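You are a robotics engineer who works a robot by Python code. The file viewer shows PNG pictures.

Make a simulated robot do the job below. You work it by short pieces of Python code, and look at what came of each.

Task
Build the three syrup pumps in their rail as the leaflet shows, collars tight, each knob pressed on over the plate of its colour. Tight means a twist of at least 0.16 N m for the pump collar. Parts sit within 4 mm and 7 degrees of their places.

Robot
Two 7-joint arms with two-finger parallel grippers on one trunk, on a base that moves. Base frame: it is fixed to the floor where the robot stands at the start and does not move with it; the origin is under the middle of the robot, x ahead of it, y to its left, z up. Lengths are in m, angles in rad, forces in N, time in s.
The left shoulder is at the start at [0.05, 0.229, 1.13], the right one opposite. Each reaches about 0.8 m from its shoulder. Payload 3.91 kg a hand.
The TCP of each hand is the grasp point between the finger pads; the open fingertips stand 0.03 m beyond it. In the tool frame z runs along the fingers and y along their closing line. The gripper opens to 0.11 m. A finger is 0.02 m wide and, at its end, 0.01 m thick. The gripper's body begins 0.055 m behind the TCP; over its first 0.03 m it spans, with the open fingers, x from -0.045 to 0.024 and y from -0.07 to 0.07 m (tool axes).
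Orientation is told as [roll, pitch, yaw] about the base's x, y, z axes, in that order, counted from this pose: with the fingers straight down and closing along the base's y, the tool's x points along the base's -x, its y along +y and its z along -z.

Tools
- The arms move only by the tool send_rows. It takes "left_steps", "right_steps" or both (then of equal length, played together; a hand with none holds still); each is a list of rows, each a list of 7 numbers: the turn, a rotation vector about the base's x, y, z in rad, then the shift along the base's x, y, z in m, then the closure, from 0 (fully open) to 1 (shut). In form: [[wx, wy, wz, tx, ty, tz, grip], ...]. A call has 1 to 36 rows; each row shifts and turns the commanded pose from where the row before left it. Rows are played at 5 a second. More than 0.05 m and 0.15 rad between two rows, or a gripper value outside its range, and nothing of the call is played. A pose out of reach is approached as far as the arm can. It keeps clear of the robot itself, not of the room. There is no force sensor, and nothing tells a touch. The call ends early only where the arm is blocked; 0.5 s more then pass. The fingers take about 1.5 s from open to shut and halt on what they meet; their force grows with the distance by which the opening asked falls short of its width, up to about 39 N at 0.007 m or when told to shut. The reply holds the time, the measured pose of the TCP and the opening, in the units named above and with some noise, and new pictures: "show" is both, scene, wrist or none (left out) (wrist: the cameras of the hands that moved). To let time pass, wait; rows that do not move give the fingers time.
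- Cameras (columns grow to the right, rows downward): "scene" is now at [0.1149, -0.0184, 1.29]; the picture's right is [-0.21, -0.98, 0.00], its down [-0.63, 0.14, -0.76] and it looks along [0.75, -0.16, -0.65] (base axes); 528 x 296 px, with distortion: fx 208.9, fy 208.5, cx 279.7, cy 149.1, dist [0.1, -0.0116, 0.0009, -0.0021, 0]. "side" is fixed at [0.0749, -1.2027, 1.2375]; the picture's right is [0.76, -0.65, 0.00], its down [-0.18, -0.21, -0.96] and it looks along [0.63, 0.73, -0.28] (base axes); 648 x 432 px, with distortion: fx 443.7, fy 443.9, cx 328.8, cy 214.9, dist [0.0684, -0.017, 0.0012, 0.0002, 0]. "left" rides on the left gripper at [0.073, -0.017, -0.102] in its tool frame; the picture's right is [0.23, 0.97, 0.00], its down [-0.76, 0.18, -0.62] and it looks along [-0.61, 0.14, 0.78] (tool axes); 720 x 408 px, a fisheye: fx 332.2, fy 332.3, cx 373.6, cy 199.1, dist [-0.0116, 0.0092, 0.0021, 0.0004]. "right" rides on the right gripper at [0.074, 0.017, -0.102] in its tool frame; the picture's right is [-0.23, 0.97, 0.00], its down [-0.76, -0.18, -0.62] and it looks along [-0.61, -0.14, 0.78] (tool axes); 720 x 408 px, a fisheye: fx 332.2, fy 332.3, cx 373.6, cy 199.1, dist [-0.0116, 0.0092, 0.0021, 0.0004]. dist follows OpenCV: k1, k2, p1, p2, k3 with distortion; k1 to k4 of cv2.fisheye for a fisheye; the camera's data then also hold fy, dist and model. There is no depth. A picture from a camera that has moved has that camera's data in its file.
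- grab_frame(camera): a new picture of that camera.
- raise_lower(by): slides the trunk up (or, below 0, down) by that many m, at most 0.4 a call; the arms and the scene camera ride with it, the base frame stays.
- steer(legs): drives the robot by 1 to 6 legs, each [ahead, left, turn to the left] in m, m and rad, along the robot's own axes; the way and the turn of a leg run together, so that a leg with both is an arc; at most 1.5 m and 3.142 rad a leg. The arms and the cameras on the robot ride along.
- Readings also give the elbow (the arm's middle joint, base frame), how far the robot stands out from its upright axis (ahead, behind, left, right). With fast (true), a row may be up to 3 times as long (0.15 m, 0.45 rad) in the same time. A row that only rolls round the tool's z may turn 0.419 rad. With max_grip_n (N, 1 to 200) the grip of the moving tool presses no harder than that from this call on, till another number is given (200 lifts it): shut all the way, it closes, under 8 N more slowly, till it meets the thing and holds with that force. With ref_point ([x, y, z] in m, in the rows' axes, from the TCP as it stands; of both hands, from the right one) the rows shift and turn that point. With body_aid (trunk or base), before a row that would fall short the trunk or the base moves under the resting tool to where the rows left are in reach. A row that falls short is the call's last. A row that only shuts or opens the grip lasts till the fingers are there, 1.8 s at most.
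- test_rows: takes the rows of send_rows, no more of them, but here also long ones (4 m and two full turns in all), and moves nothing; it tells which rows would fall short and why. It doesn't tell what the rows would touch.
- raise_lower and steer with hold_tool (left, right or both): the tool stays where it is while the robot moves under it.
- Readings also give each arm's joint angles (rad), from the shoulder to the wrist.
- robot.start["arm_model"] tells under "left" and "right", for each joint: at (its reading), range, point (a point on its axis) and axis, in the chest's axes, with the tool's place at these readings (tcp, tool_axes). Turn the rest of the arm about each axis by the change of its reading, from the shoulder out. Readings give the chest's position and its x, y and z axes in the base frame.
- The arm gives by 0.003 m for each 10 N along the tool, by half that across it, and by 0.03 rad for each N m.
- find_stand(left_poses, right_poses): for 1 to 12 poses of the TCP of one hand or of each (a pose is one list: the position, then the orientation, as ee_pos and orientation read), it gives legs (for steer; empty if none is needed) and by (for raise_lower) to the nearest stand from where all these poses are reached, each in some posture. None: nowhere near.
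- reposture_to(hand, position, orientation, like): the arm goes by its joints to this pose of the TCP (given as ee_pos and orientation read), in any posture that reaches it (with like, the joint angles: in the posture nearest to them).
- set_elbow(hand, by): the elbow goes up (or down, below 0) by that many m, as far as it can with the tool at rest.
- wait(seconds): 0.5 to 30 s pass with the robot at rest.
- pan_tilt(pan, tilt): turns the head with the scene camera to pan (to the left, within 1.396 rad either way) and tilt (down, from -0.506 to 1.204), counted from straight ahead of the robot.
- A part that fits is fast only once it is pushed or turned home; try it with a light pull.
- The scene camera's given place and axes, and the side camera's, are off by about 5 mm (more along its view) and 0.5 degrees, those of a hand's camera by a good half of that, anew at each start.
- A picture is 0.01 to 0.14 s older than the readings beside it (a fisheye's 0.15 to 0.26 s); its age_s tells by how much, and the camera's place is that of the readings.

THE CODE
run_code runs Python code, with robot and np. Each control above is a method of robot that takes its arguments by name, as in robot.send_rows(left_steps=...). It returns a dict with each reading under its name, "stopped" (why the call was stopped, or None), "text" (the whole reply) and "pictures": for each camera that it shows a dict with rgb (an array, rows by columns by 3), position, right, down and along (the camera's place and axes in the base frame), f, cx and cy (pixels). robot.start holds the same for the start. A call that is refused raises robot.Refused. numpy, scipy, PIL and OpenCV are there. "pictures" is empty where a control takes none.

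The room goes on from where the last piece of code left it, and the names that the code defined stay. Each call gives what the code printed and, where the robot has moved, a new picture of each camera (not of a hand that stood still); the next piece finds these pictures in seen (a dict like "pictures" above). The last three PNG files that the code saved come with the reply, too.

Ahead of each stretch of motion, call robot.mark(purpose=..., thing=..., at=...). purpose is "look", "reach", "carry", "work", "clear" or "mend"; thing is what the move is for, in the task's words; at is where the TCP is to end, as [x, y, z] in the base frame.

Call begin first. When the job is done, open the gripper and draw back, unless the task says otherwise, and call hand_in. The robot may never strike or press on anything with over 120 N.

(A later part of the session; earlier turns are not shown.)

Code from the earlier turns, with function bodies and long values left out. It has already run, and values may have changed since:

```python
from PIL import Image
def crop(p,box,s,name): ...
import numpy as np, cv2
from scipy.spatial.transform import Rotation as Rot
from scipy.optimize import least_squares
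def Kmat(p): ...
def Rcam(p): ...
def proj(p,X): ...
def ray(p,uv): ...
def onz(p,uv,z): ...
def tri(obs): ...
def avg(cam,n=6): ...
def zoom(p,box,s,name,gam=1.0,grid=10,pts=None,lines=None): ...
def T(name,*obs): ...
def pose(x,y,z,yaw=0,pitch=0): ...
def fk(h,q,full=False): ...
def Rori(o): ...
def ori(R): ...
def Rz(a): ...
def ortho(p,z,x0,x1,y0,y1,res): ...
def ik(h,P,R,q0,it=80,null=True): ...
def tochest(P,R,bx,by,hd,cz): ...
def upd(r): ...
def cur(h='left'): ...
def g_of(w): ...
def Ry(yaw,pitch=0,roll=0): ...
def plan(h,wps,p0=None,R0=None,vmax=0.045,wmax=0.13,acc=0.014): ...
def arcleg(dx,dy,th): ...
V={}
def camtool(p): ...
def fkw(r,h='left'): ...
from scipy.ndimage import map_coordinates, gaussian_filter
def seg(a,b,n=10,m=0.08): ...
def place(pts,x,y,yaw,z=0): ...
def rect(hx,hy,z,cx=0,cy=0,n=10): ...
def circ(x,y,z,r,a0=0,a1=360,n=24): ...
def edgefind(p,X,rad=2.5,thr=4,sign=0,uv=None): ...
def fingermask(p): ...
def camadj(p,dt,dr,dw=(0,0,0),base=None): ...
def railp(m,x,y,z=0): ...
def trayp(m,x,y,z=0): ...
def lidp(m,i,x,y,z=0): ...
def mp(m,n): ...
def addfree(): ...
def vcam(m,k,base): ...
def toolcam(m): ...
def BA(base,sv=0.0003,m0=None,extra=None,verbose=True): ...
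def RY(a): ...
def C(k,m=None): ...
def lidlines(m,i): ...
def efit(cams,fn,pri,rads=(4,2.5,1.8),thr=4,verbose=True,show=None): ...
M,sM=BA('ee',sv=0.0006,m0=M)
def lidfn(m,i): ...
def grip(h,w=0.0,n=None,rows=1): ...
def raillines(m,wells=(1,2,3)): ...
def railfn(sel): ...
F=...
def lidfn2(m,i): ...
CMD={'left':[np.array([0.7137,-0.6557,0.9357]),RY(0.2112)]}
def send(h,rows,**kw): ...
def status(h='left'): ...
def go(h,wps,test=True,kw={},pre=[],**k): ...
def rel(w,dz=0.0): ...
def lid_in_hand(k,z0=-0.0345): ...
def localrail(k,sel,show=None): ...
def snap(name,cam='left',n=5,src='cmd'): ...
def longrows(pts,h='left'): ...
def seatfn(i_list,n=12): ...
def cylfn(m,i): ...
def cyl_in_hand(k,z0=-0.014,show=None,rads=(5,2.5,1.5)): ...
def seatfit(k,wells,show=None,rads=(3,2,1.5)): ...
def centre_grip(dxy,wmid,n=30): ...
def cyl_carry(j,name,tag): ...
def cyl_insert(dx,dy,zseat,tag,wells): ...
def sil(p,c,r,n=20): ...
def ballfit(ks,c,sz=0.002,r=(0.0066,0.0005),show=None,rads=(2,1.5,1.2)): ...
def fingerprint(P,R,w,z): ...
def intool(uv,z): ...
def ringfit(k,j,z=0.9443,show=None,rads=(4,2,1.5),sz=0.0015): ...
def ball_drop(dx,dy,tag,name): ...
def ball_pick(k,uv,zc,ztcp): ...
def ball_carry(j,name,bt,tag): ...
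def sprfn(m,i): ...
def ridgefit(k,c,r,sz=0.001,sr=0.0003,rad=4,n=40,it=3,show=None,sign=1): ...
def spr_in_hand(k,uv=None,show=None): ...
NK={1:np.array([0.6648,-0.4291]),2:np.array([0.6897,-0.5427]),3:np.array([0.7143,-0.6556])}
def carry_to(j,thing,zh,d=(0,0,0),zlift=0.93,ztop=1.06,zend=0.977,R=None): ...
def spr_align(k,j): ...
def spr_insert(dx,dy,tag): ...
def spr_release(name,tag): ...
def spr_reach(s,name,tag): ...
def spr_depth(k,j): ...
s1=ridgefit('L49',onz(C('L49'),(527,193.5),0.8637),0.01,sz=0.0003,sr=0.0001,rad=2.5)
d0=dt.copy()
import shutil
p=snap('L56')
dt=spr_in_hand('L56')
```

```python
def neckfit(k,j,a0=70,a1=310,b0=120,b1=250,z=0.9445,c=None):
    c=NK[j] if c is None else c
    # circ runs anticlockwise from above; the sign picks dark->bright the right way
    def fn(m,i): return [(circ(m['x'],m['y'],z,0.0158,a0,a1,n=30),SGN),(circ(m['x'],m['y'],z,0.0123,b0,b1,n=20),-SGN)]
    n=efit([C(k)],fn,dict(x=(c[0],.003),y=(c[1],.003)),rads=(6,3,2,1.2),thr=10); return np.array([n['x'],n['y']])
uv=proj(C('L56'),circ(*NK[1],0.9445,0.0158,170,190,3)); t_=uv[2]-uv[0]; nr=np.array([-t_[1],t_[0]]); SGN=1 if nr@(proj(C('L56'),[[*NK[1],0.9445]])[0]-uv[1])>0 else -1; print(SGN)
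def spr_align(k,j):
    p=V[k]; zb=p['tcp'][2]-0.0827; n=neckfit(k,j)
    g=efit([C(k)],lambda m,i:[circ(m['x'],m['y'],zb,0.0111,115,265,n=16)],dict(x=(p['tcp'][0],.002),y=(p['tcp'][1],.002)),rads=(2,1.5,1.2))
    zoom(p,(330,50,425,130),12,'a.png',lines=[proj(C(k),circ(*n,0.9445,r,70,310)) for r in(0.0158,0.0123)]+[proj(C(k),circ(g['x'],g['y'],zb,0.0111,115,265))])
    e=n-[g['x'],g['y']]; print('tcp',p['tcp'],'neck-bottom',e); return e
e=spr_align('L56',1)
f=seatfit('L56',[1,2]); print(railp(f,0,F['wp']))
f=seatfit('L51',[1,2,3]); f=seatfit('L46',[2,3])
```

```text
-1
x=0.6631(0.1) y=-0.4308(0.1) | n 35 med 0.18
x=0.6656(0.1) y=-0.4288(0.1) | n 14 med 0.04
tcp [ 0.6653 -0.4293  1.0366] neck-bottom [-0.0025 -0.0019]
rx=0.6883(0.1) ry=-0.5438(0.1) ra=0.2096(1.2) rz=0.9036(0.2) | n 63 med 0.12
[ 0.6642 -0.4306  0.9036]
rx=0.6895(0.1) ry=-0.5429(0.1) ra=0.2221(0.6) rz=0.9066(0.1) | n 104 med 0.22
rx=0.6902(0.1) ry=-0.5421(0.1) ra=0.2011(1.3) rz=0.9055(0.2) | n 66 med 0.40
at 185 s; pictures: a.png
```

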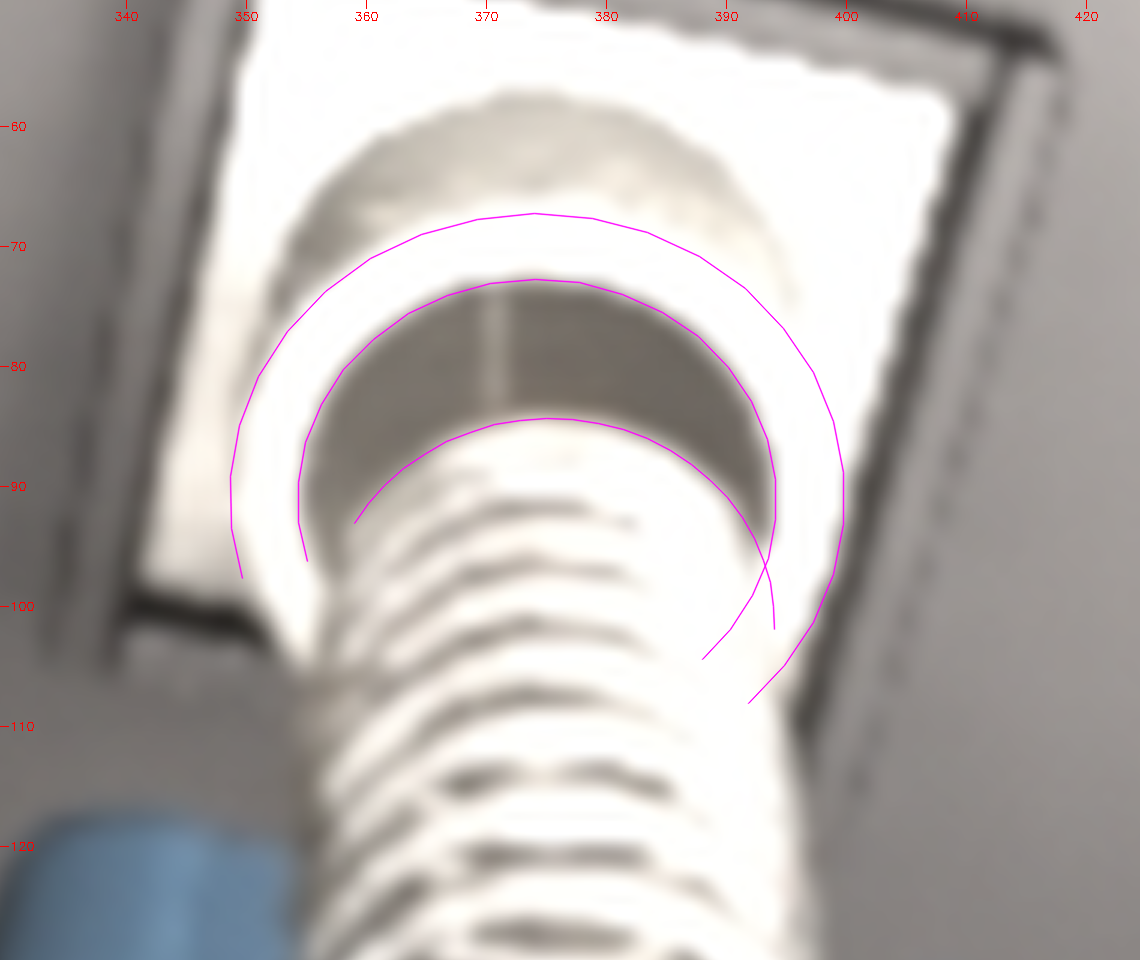

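```python
def ringobs(k,j,occl=None):
    p=C(k); c=NK[j]
    try:
        fn=lambda m,i:[(circ(m['x'],m['y'],0.9445,0.0158,n=36),SGN),(circ(m['x'],m['y'],0.9445,0.0123,n=36),-SGN)]
        m=efit([p],fn,dict(x=(c[0],.003),y=(c[1],.003)),rads=(6,3,1.5),thr=15,verbose=False)
    except Exception as ex: return None
    out=[]
    for (X,s),r in zip(fn(m,0),(0,1)):
        q,n,ok=edgefind(p,X,1.5,20,s); fm=fingermask(V[k]); ij=np.clip(np.round(q).astype(int),0,[719,407]); ok&=fm[ij[:,1],ij[:,0]]==0; ok&=np.hypot(q[:,0]-373,q[:,1]-199)<355
        out.append((r,q,n,ok))
    return out
KS=['L32','L37','L40','L43','L46','L48','L51','L53','L56','L39','L42','L30h']
RO={}
for k in KS:
    for j in (1,2,3):
        if (k,j) in [('L30h',1),('L46',3),('L51',2),('L56',1),('L39',2),('L42',1)]: continue
        o=ringobs(k,j)
        if o and sum(a[3].sum() for a in o)>20: RO[k,j]=o
print(len(RO))
def camoff(k,o):
    p=dict(C(k)); R=Rot.from_rotvec(o[3:6]).as_matrix(); t=V[k]['tcp']
    p['position']=t+R@(p['position']-t)+o[:3]; R2=Rcam(p)@R.T; p['right'],p['down'],p['along']=R2; return p
def res(x,split=False):
    nk=x[:9].reshape(3,3); rr=x[9:11]; off=x[11:].reshape(-1,6); out=[]
    cams={k:camoff(k,off[i]) for i,k in enumerate(KS)}
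    for (k,j),o in RO.items():
        for r,q,n,ok in o: out.append((((proj(cams[k],circ(*nk[j-1],rr[r],n=36))-q)*n).sum(1))[ok]/0.6)
    r=np.concatenate(out)
    if split: return r
    r=np.sign(r)*np.sqrt(2*np.log1p(r*r/2)+1e-12)
    return np.r_[r,(off/[.001,.001,.0012,.0015,.0015,.003]).ravel(),(nk[:,2]-nk[:,2].mean())/0.0003]
x0=np.r_[np.array([[*NK[j],0.9445] for j in(1,2,3)]).ravel(),0.0158,0.0123,np.zeros(6*len(KS))]
s=least_squares(res,x0,x_scale=1e-3); x=s.x
NK3=x[:9].reshape(3,3); print(NK3,x[9:11],np.median(np.abs(res(x,True)))*0.6)
for k,o in zip(KS,x[11:].reshape(-1,6)): print(k,np.round(o[:3]*1e3,1),np.round(np.degrees(o[3:]),2),'ee-tcp',np.round((V[k]['ee']-V[k]['tcp'])*1e3,1),'cam-tcp',np.round((camtool(V[k])[0]-V[k]['tcp'])*1e3,1))
```

```text
28
[[ 0.6648 -0.4294  0.9441]
 [ 0.6898 -0.5426  0.9442]
 [ 0.7149 -0.6549  0.9443]] [0.016  0.0121] 0.16947417284207847
L32 [ 0.6 -0.6 -1.5] [ 0.05 -0.01  0.05] ee-tcp [-0.7  0.1 -0.4] cam-tcp [-0.3 -2.6  0.1]
L37 [-1.1 -0.6 -0.1] [-0.11 -0.05  0.02] ee-tcp [-1.7 -1.6  0.7] cam-tcp [-1.9 -2.1  1.6]
L40 [-0.6 -0.1 -0.6] [0.1  0.02 0.08] ee-tcp [-1.  -0.5  1.2] cam-tcp [-2.7 -2.3  2.1]
L43 [-0.4 -0.8 -0.2] [-0.03  0.02  0.07] ee-tcp [-1.2 -1.3  0.8] cam-tcp [-3.2 -3.5  1.1]
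L46 [-0.7 -0.4  0.2] [ 0.04  0.01 -0.  ] ee-tcp [-1.6 -1.   0.2] cam-tcp [-2.4 -1.1  0.6]
L48 [ 0.5  0.8 -0.9] [ 0.03 -0.02  0.09] ee-tcp [-0.6  0.   1.3] cam-tcp [-1.3 -1.1  0.7]
L51 [ 0.4  0.6 -0.2] [ 0.07  0.01 -0.37] ee-tcp [-0.9  0.3  1.5] cam-tcp [-1.3 -1.3  1.6]
L53 [ 0.5  1.  -0.8] [0.07 0.   0.09] ee-tcp [0.  0.5 0.5] cam-tcp [-1.3 -1.3 -0.2]
L56 [1.3 0.6 2.3] [-0.05 -0.03  0.06] ee-tcp [0.7 0.4 0.6] cam-tcp [ 0.7 -1.8  0.2]
L39 [-0.9 -0.2  0.4] [ 0.06  0.01 -0.1 ] ee-tcp [-1.3 -1.4 -0.9] cam-tcp [-3.3 -1.8 -0.3]
L42 [-0.5 -1.   0.6] [-0.05 -0.02  0.13] ee-tcp [-1.6 -1.5  0.2] cam-tcp [-2.4 -3.  -0.5]
L30h [0.8 0.7 0.7] [-0.02 -0.02  0.04] ee-tcp [-0.3 -0.3  0.6] cam-tcp [-0.6 -2.8 -0.2]
at 185 s; pictures: none, as the robot has not moved
```

```python
NK={j:NK3[j-1][:2].copy() for j in(1,2,3)}; ZN=0.9442
def handfix(k,wells=(1,2,3),part=None):
    RO={}
    for j in wells:
        o=ringobs(k,j)
        if o: RO[j]=o
    def res(o):
        p=camoff(k,o); out=[]
        for j,ob in RO.items():
            for r,q,n,ok in ob: out.append((((proj(p,circ(*NK[j],ZN,(0.016,0.0121)[r],n=36))-q)*n).sum(1))[ok]/0.6)
        r=np.concatenate(out); return np.r_[np.sign(r)*np.sqrt(2*np.log1p(r*r/2)+1e-12),o/[.002,.002,.002,.001,.001,.003]]
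    o=least_squares(res,np.zeros(6),x_scale=1e-3).x; print('hand off mm',np.round(o[:3]*1e3,1),np.round(np.degrees(o[3:]),2),{j:int(sum(a[3].sum() for a in ob)) for j,ob in RO.items()})
    return o
p0=CMD['left'][0]+[-0.002,-0.0013,0]
go('left',[dict(p=[p0[0],p0[1],1.029],v=0.004)],test=False)
snap('L57'); o=handfix('L57'); e=spr_align('L57',1); print('z-corrected',e+np.array([0.33,0.16])*o[2])
```

```text
t 186.0 left pos [ 0.6633 -0.4301  1.0305] ori [-0.23 -0.06 12.03] w 0.0222 q [ 1.17  1.02 -1.04  1.97  1.44 -1.81  1.87] | meas-cmd mm [0.2 0.6 1.5] deg [-0.21 -0.1  -0.06] stopped None
hand off mm [1.4 0.9 0.7] [-0.    0.    0.07] {1: 38, 2: 62, 3: 59}
x=0.6632(0.1) y=-0.4304(0.1) | n 40 med 0.24
x=0.6638(0.1) y=-0.4303(0.1) | n 16 med 0.24
tcp [ 0.6632 -0.4306  1.0293] neck-bottom [-0.0006 -0.0001]
z-corrected [-0.0004  0.    ]
at 186 s; pictures: scene, left, side, a.png
```

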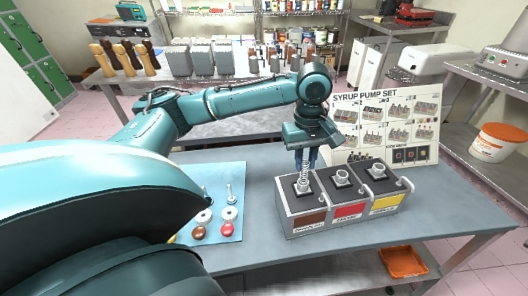

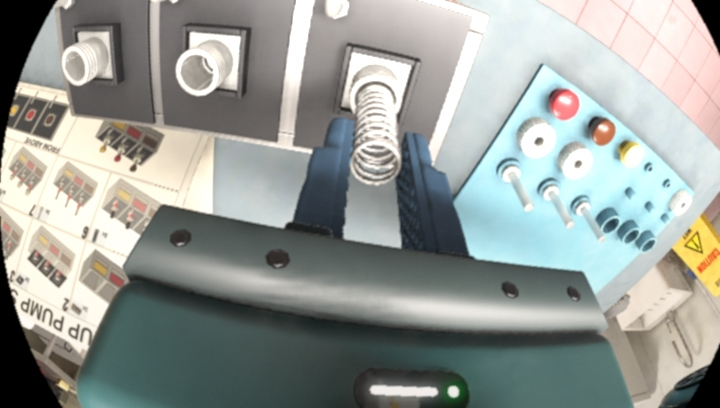

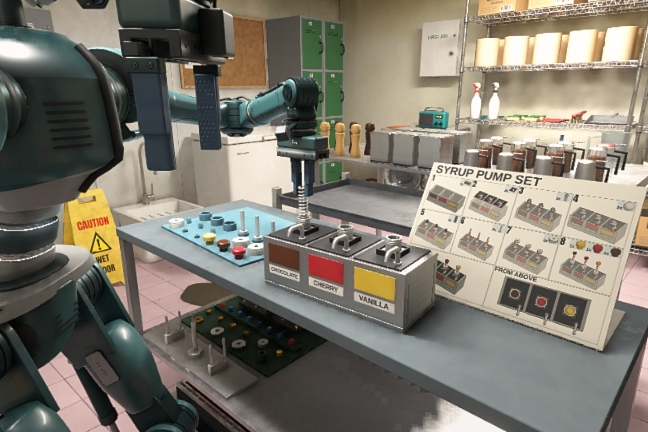

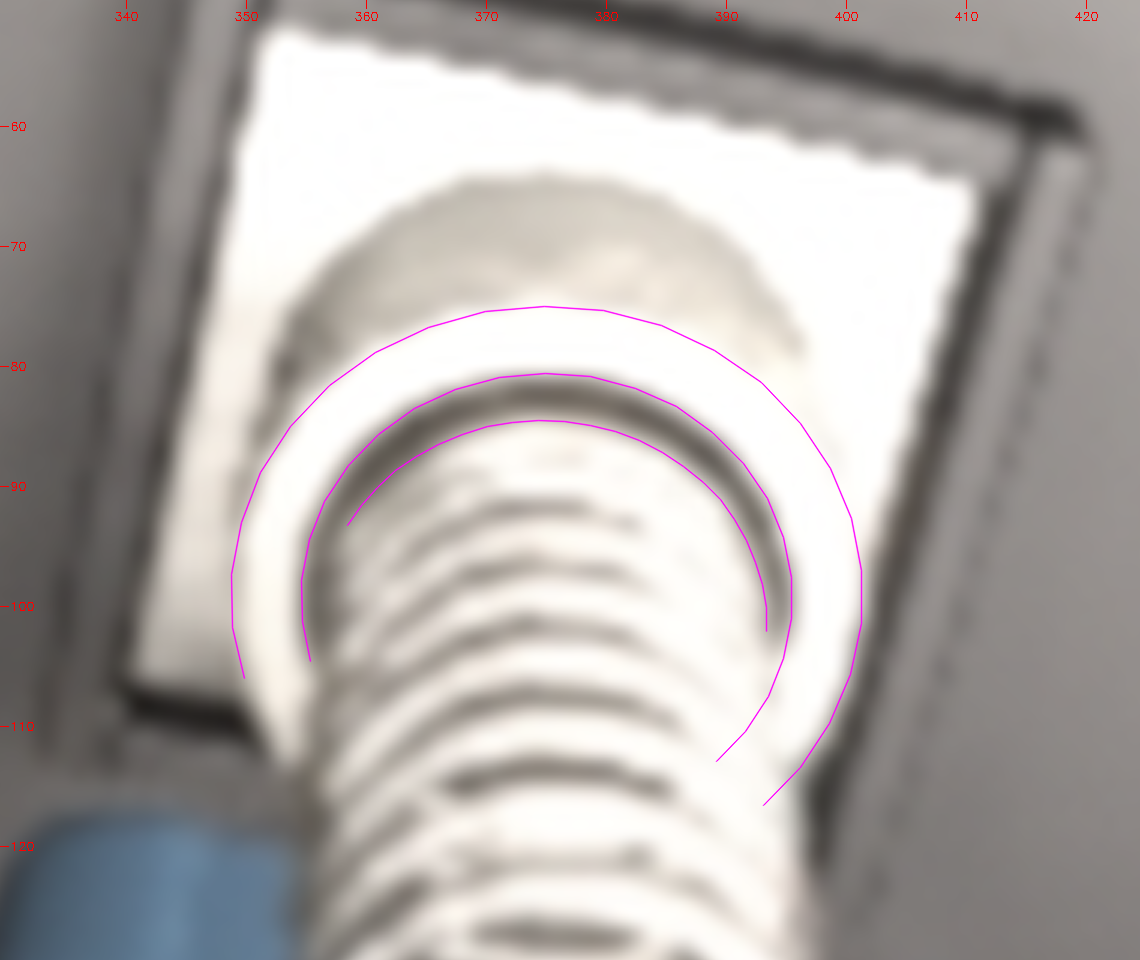

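```python
d0=spr_in_hand('L57'); dt=spr_insert(-0.0003,0.0,'L58'); assert np.linalg.norm(dt-d0)<0.0012
spr_release('chocolate','L59'); spr_depth('L59',1); o=handfix('L59')
PL={}
def plfn(m,i): return [circ(m['x'],m['y'],m['z'],m['r'],n=16),circ(m['x'],m['y'],m['hz'],m['hr'],*ARC[i],n=20),circ(m['x'],m['y'],m['sz'],m['sr'],*ARC[i],n=20)]
c=mp(M,'pl2'); ARC=[(170,370),(170,370),(60,260),(20,230)]
PL[2]=efit([C(k) for k in ['L33','L34','L45','L18']],plfn,dict(x=(c[0],.002),y=(c[1],.002),z=(0.872,.002),r=(.005,.0005),hz=(.806,.003),hr=(.0117,.0005),sz=(.80,.003),sr=(.016,.001)),rads=(3,2,1.5),show='a.png')
zoom(V['L45'],(10,90,290,240),5,'c.png',grid=20,gam=1.5)
```

```text
ring [ 0.6636 -0.4301  1.0151  0.0101] 19
top in tool [-0.0005  0.0005  0.0142]
t 187.8 left pos [ 0.6631 -0.429   0.9773] ori [-0.23 -0.06 12.03] w 0.0222 q [ 1.06  1.02 -1.09  1.96  1.34 -1.7   1.86] | meas-cmd mm [ 0.3  1.7 -0.2] deg [-0.21 -0.1  -0.06] stopped None
ring [ 0.6633 -0.4299  0.9633  0.0101] 19
top in tool [-0.0005  0.0004  0.0142]
t 188.6 left pos [ 0.663  -0.4291  0.9772] ori [-0.23 -0.06 12.03] w 0.0424 q [ 1.06  1.02 -1.09  1.96  1.34 -1.7   1.85] | meas-cmd mm [ 0.2  1.6 -0.3] deg [-0.21 -0.1  -0.06] stopped None
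x=0.6634(0.1) y=-0.4304(0.1) z=0.9445(0.2) | n 75 med 0.23
spring coils at [0.9015 0.9095 0.915 ]
hand off mm [ 1.5  0.9 -0.4] [0.04 0.02 0.04] {1: 63, 2: 70, 3: 15}
x=0.7190(0.0) y=-0.1348(0.0) z=0.8721(0.2) r=0.0051(0.1) hz=0.8084(0.2) hr=0.0117(0.0) sz=0.8025(0.2) sr=0.0163(0.0) | n 161 med 0.31
at 189 s; pictures: scene, left, side, b.png, a.png, c.png
```

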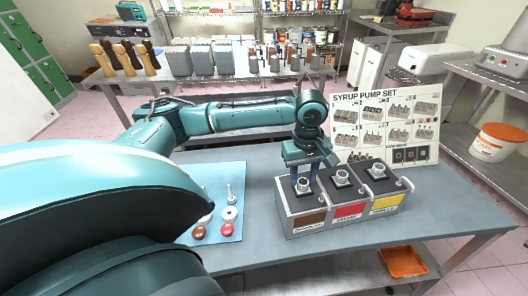

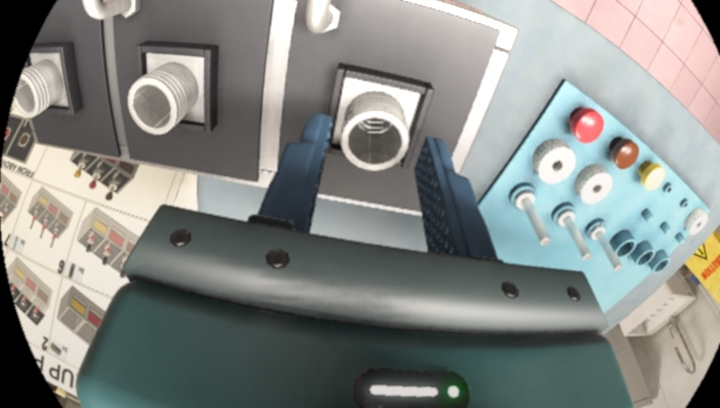

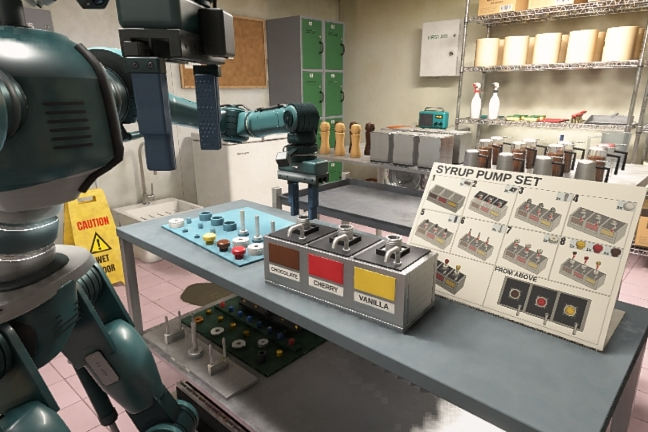

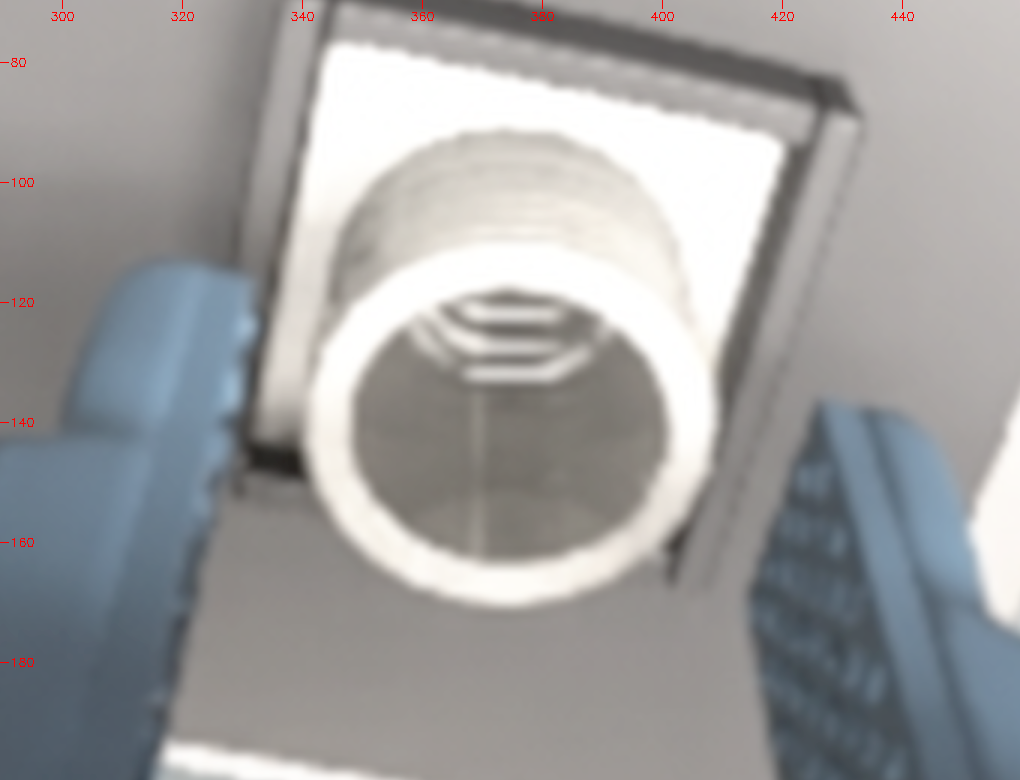

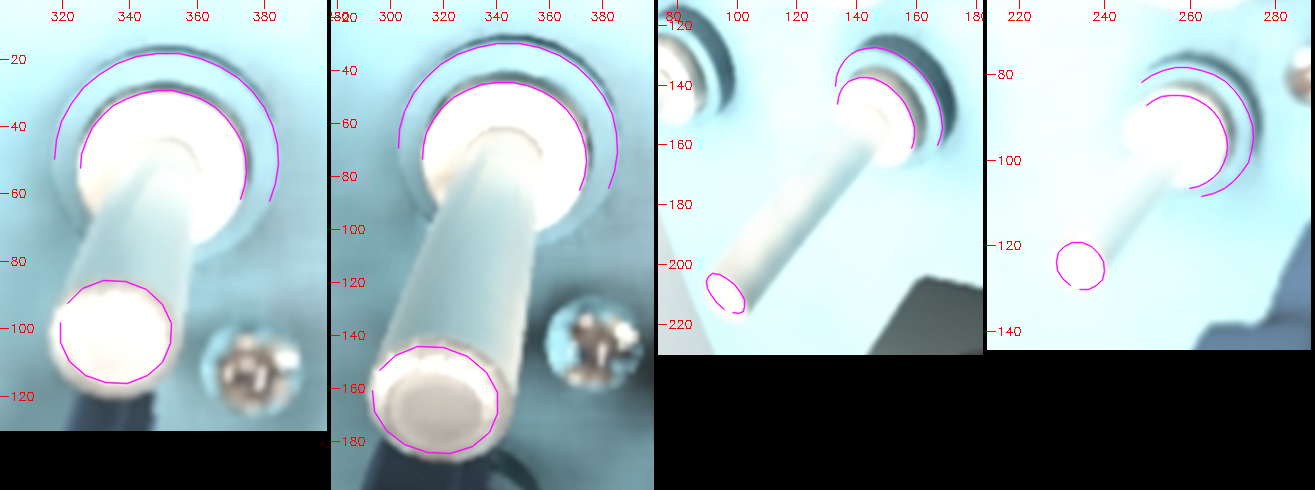

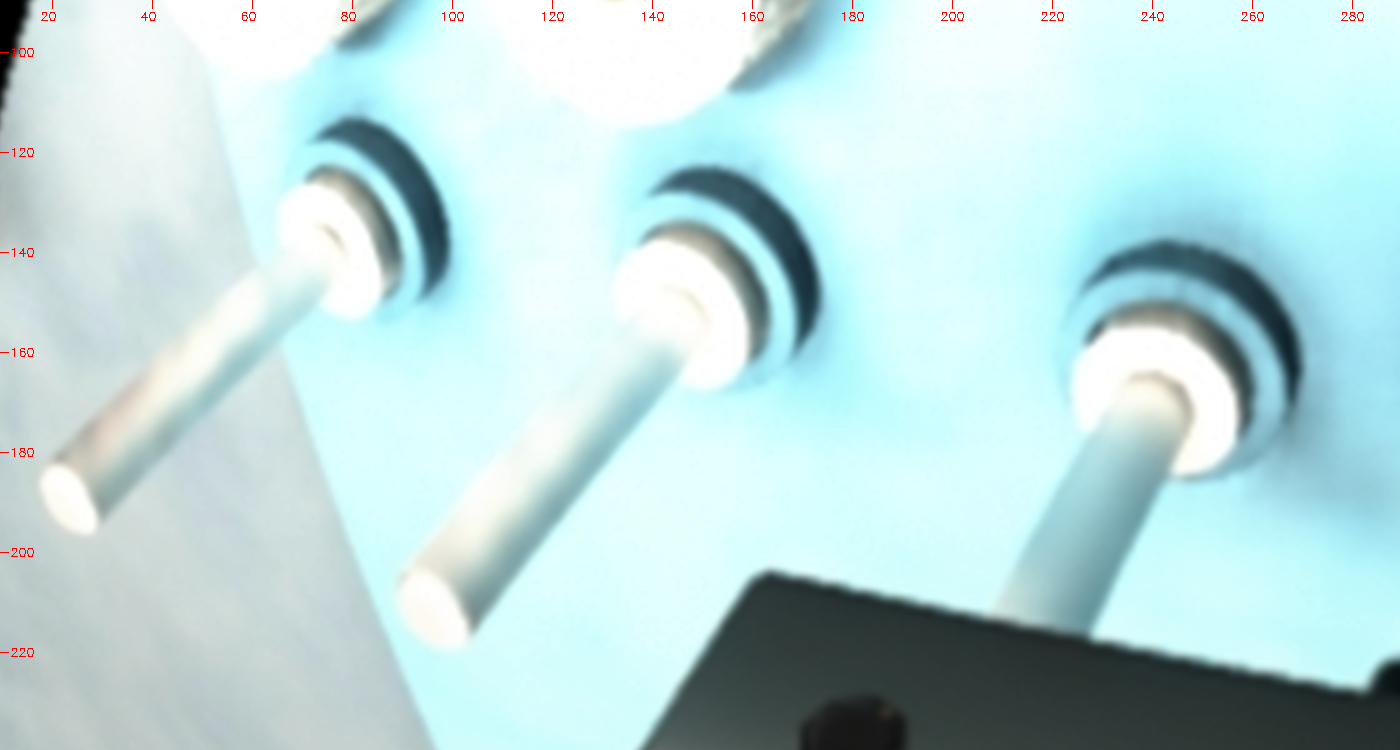

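```python
CMD['left'][0]=CMD['left'][0]+[0.0008,0.0005,0]
def pl_in_hand(k,show=None,top=0.006):
    p=V[k]; t=p['tcp']; a=np.degrees(ori(p['Rt'])[2]); zt=t[2]-top
    tp=efit([C(k)],lambda m,i:[circ(m['x'],m['y'],zt-0.0007,0.0055,a-90,a+90,n=16)],dict(x=(t[0],.003),y=(t[1],.003)),rads=(7,3,1.5),verbose=False) if p['w']>0.02 else None
    hd=efit([C(k)],lambda m,i:[circ(m['x'],m['y'],zt-0.0637,0.0117,a+70,a+290,n=24)],dict(x=(t[0],.003),y=(t[1],.003)),rads=(4,2,1.5),verbose=False)
    ls=[proj(C(k),circ(hd['x'],hd['y'],zt-0.0637,0.0117,a+70,a+290))]
    if tp: ls.append(proj(C(k),circ(tp['x'],tp['y'],zt-0.0007,0.0055,0,359)))
    dh=p['Rt'].T@(np.array([hd['x'],hd['y'],zt-0.0637])-t); dt=p['Rt'].T@(np.array([tp['x'],tp['y'],zt])-t) if tp else None
    print('head in tool',dh,'top in tool',dt)
    if show: zoom(p,(320,70,430,200),7,show,gam=1.5,lines=ls)
    return dh,dt
def pl_reach(s,name,tag,zup=1.015):
    p0=CMD['left'][0]
    robot.mark(purpose='reach',thing='pump plunger (%s one on the tray)'%name,at=[*s,0.878])
    via=[dict(p=[0.69,-0.36,zup],R=Ry(8),b=0.08)] if p0[1]<-0.5 else []
    go('left',[dict(p=[p0[0],p0[1],zup],b=0.02),*via,dict(p=[s[0],s[1],0.985],R=Ry(5),w=0.032,b=0.04),dict(p=[*s,0.92],b=0),dict(p=[*s,0.878],v=0.012)])
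    p=snap(tag); return pl_in_hand(tag,show='a.png')
dh,dt=pl_reach(np.array([0.7230,-0.2105]),'right','L60')
```

```text
t 191.8 left pos [ 0.7221 -0.2106  0.8787] ori [-0.23  0.06  4.87] w 0.0325 q [ 0.75  1.65 -1.26  1.95  1.43 -1.07  1.22] | meas-cmd mm [-0.9 -0.1  0.7] deg [-0.23  0.04 -0.13] stopped None
head in tool [ 0.0015 -0.0015  0.0697] top in tool [ 0.0011 -0.0011  0.006 ]
at 192 s; pictures: scene, left, side, a.png
```

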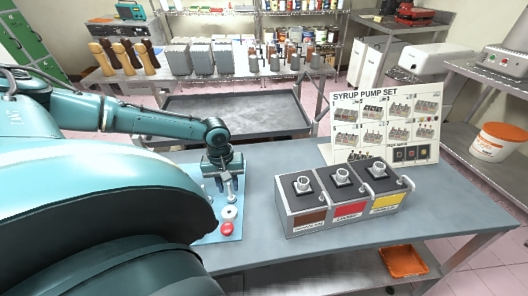

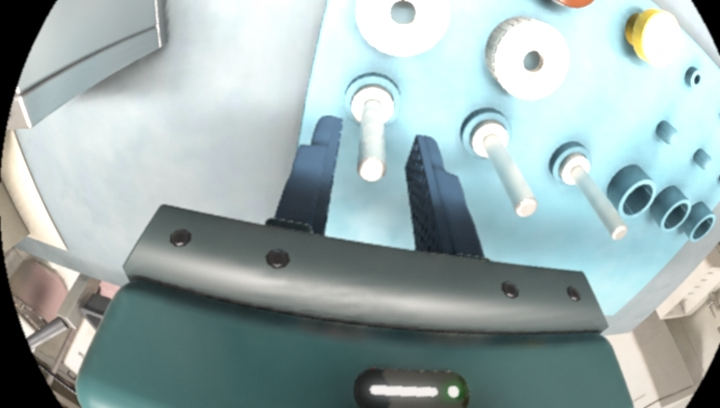

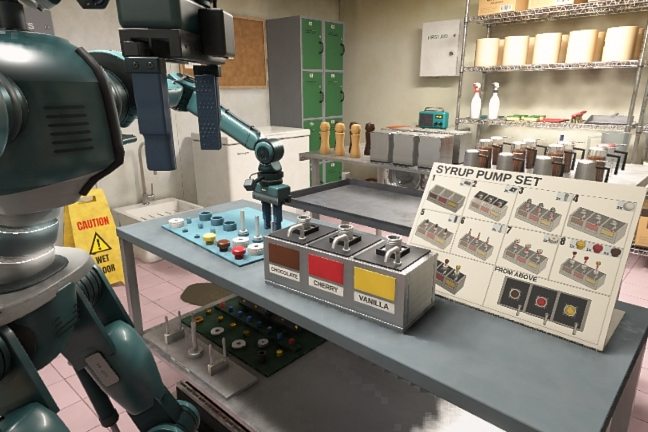

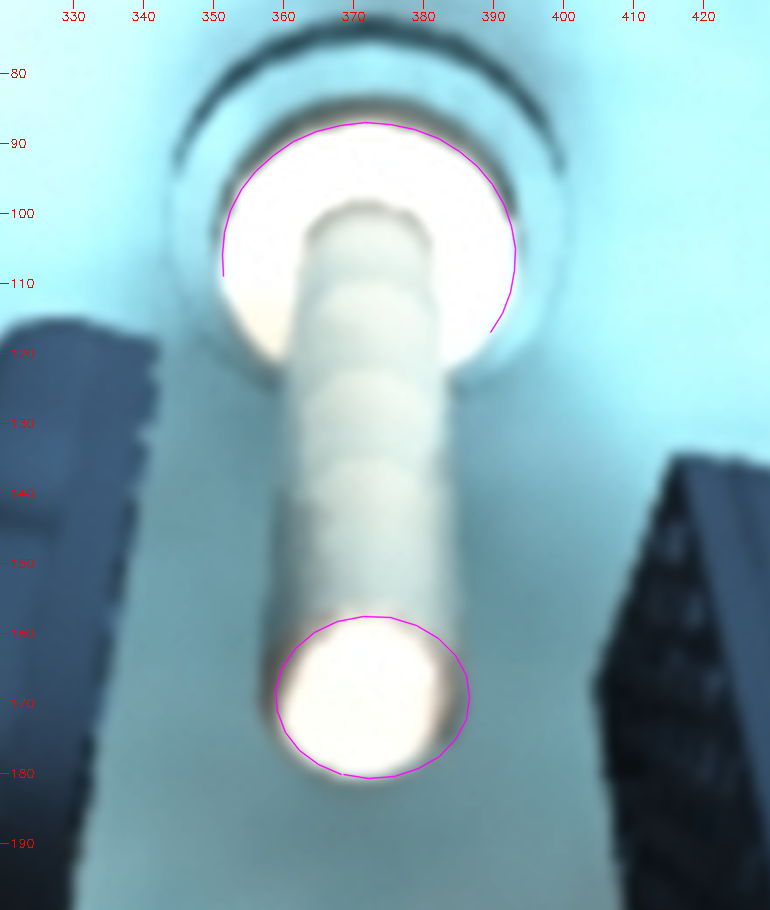

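```python
centre_grip((V['L60']['Rt']@[0.0012,-0.0015,0])[:2],0.024,n=20)
p=snap('L61'); dh,_=pl_in_hand('L61'); assert 0.008<p['w']<0.013
carry_to(3,'pump plunger into the vanilla cylinder',1.0355,d=[dh[0],dh[1],0],zlift=0.90,ztop=1.06,zend=0.995)
def pl_align(k,j):
    p=V[k]; dh,_=pl_in_hand(k); o=handfix(k); n=neckfit(k,j,z=ZN-o[2])
    h=p['tcp']+p['Rt']@dh; e=n-h[:2]
    zoom(p,(330,50,425,140),10,'a.png',lines=[proj(C(k),circ(*n,ZN-o[2],r,70,310)) for r in(0.0158,0.0123)]+[proj(C(k),circ(*h,0.0117,70,310))])
    print('neck-head',e,'by handfix',NK[j]-o[:2]-h[:2]); return e
p=snap('L62'); e=pl_align('L62',3)
zoom(snap('sd12','side',8),(360,185,430,260),12,'c.png')
```

```text
t 193.0 left pos [ 0.7208 -0.212   0.8798] ori [-0.17 -0.11  4.81] w 0.0113 q [ 0.75  1.65 -1.26  1.95  1.42 -1.08  1.22] | meas-cmd mm [-1.1  0.1  1.8] deg [-0.16 -0.13 -0.19] stopped None
head in tool [-0.0001  0.0003  0.0697] top in tool None
t 197.3 left pos [ 0.7142 -0.6561  1.0369] ori [ 0.    0.   12.43] w 0.0114 q [ 1.48  0.27 -1.29  0.87  1.34 -1.71  1.57] | meas-cmd mm [-1.2 -1.2  1.4] deg [0.   0.   0.34] stopped None
head in tool [0.0003 0.0004 0.0697] top in tool None
hand off mm [ 0.5 -0.1  3.4] [0.06 0.01 0.04] {1: 59, 2: 70, 3: 38}
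x=0.7146(0.1) y=-0.6548(0.1) | n 36 med 0.28
neck-head [-0.0002  0.0001] by handfix [-0.0005  0.0001]
at 197 s; pictures: scene, left, side, a.png, c.png
```

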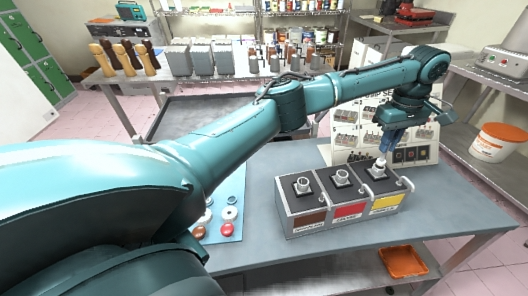

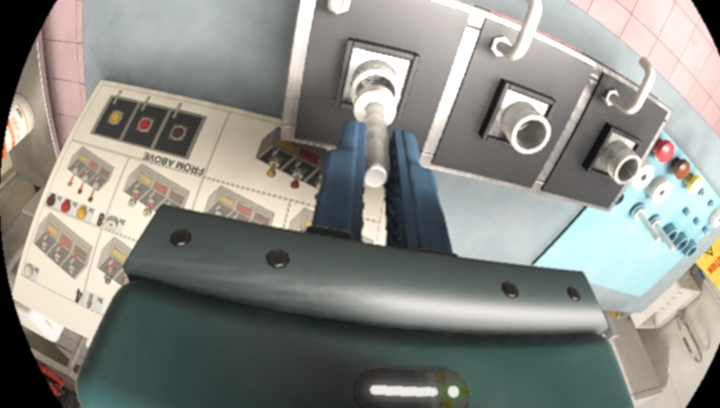

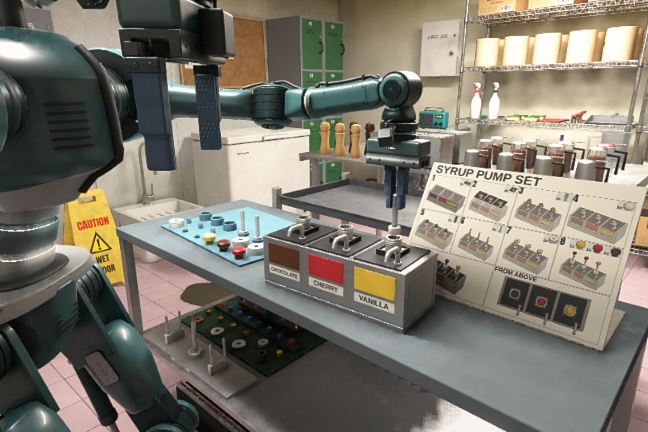

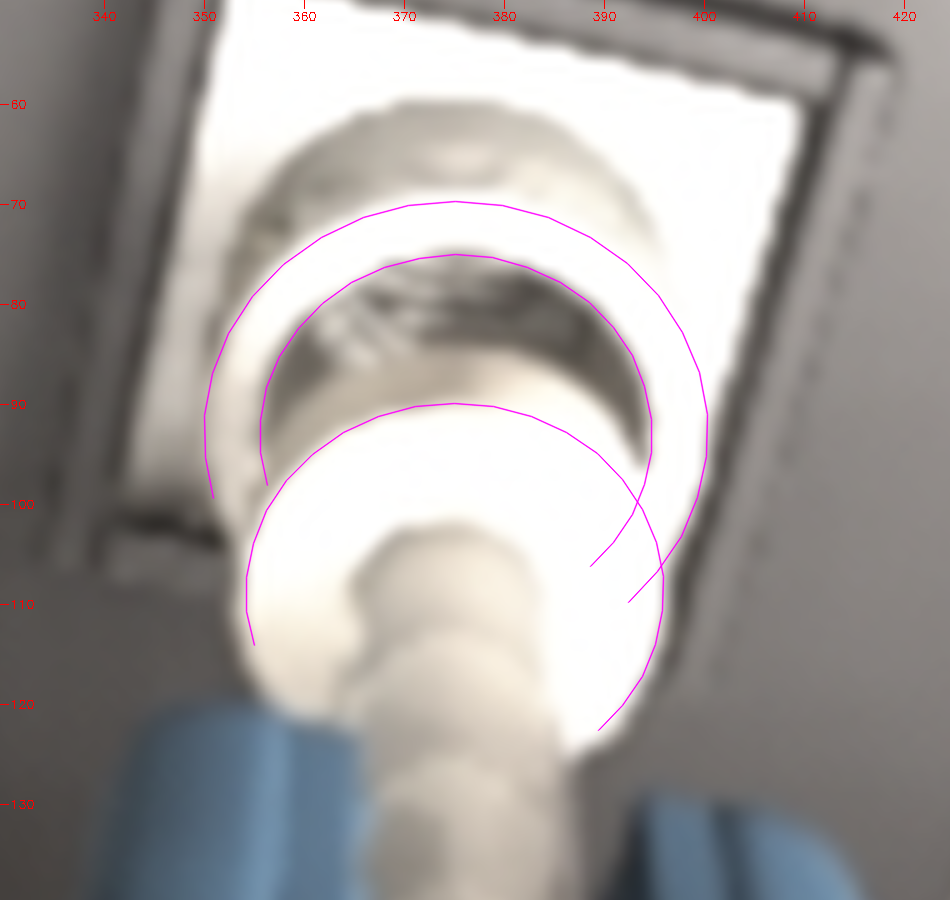

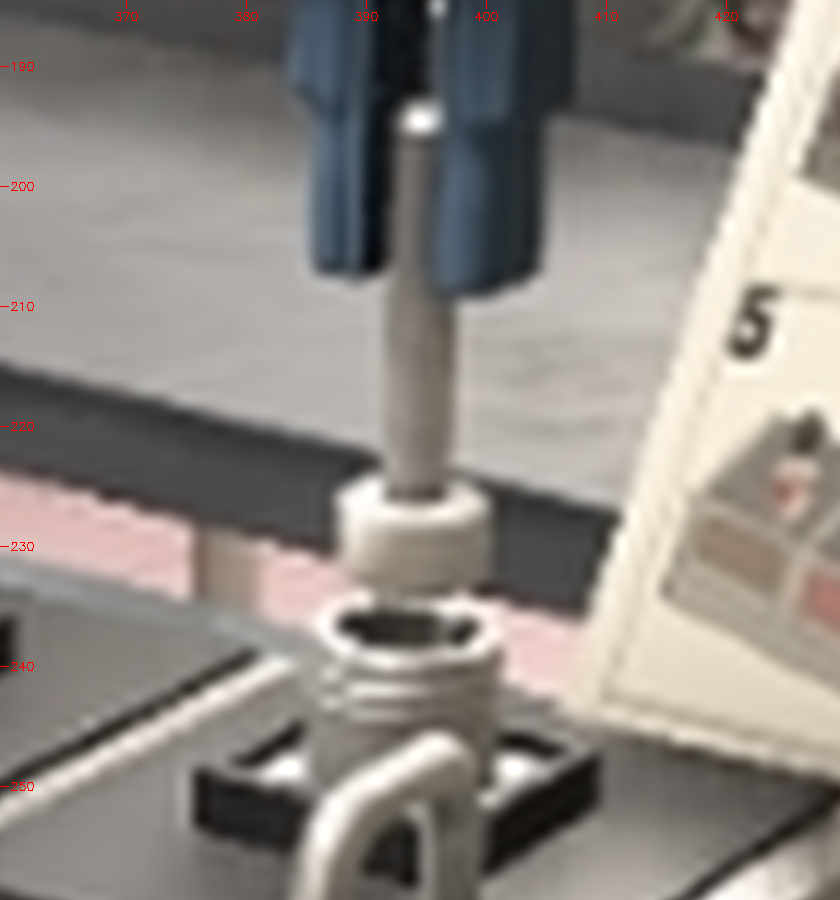

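```python
p0=CMD['left'][0]+[-0.0001,0.0001,0]
go('left',[dict(p=[p0[0],p0[1],1.0165],v=0.004)],test=False)
p=snap('L63'); o=handfix('L63'); dh,_=pl_in_hand('L63',show='a.png')
zoom(snap('sd13','side',8),(360,185,430,260),12,'c.png')
```

```text
t 198.7 left pos [ 0.7152 -0.6551  1.0182] ori [-0.06  0.11 12.43] w 0.0114 q [ 1.45  0.27 -1.29  0.87  1.32 -1.68  1.57] | meas-cmd mm [-0.1 -0.3  1.7] deg [-0.08  0.1   0.34] stopped None
hand off mm [0.2 0.1 2. ] [ 0.01 -0.   -0.13] {1: 58, 2: 71, 3: 31}
head in tool [0.0022 0.0003 0.0697] top in tool None
at 199 s; pictures: scene, left, side, a.png, c.png
```

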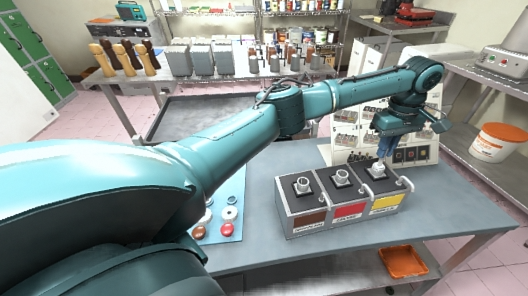

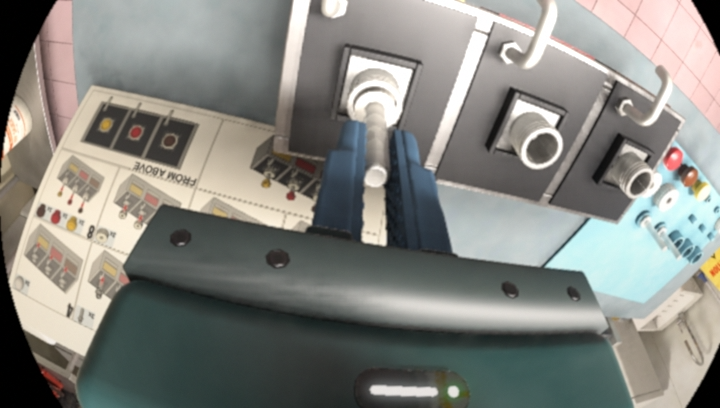

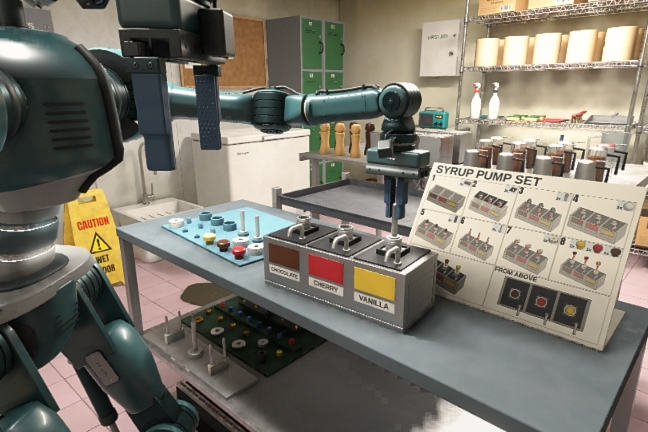

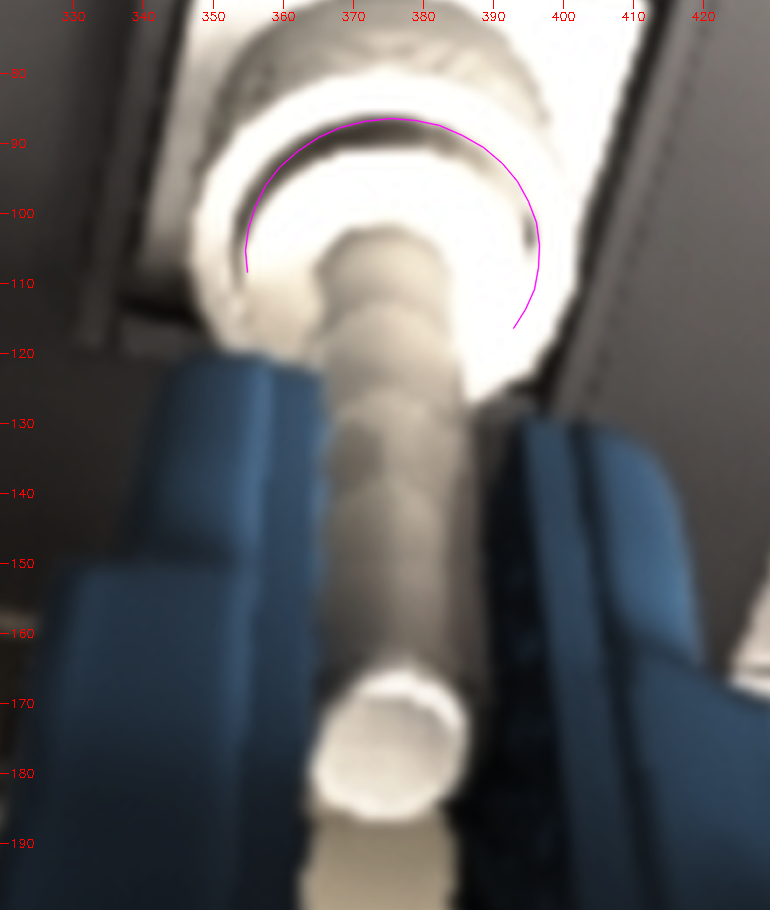

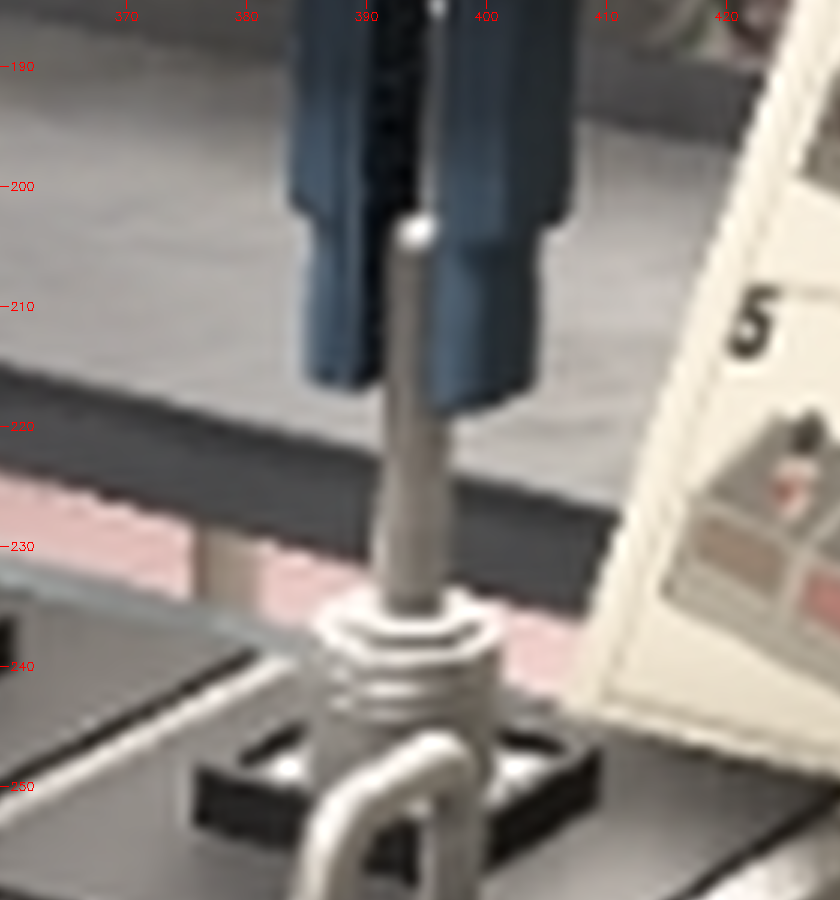

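```python
p0=CMD['left'][0]
go('left',[dict(p=[p0[0],p0[1],0.9955],v=0.006)],test=False)
p=snap('L64'); o=handfix('L64',(1,2)); a=zoom(p,(320,70,430,200),6,None)
s1_=zoom(snap('sd14','side',8),(370,195,420,260),12,None)
robot.mark(purpose='clear',thing='pump plunger in the vanilla cylinder',at=[p0[0],p0[1],1.04])
send('left',[[0,0,0,0,0,0,g_of(0.032)]])
p=snap('L65'); o=handfix('L65',(1,2)); b_=zoom(p,(320,70,430,200),6,None)
s2_=zoom(snap('sd15','side',8),(370,195,420,260),12,None)
Image.fromarray(np.hstack([a,b_])).save('a.png'); Image.fromarray(np.hstack([s1_,s2_])).save('b.png')
```

```text
t 199.7 left pos [ 0.7159 -0.6555  1.0022] ori [-0.06 -0.06 12.43] w 0.0114 q [ 1.44  0.27 -1.34  0.86  1.35 -1.64  1.57] | meas-cmd mm [ 0.6 -0.7  6.7] deg [-0.04 -0.07  0.34] stopped None
hand off mm [0.3 0.7 2.9] [0.03 0.   0.02] {1: 58, 2: 71}
t 200.5 left pos [ 0.7145 -0.6555  0.9973] ori [ 0.   -0.06 12.43] w 0.0325 q [ 1.44  0.27 -1.35  0.87  1.35 -1.63  1.58] | meas-cmd mm [-0.8 -0.7  1.8] deg [ 0.01 -0.06  0.34] stopped None
hand off mm [-0.   0.1 -0.2] [ 0.02 -0.   -0.06] {1: 58, 2: 71}
at 201 s; pictures: scene, left, side, a.png, b.png
```

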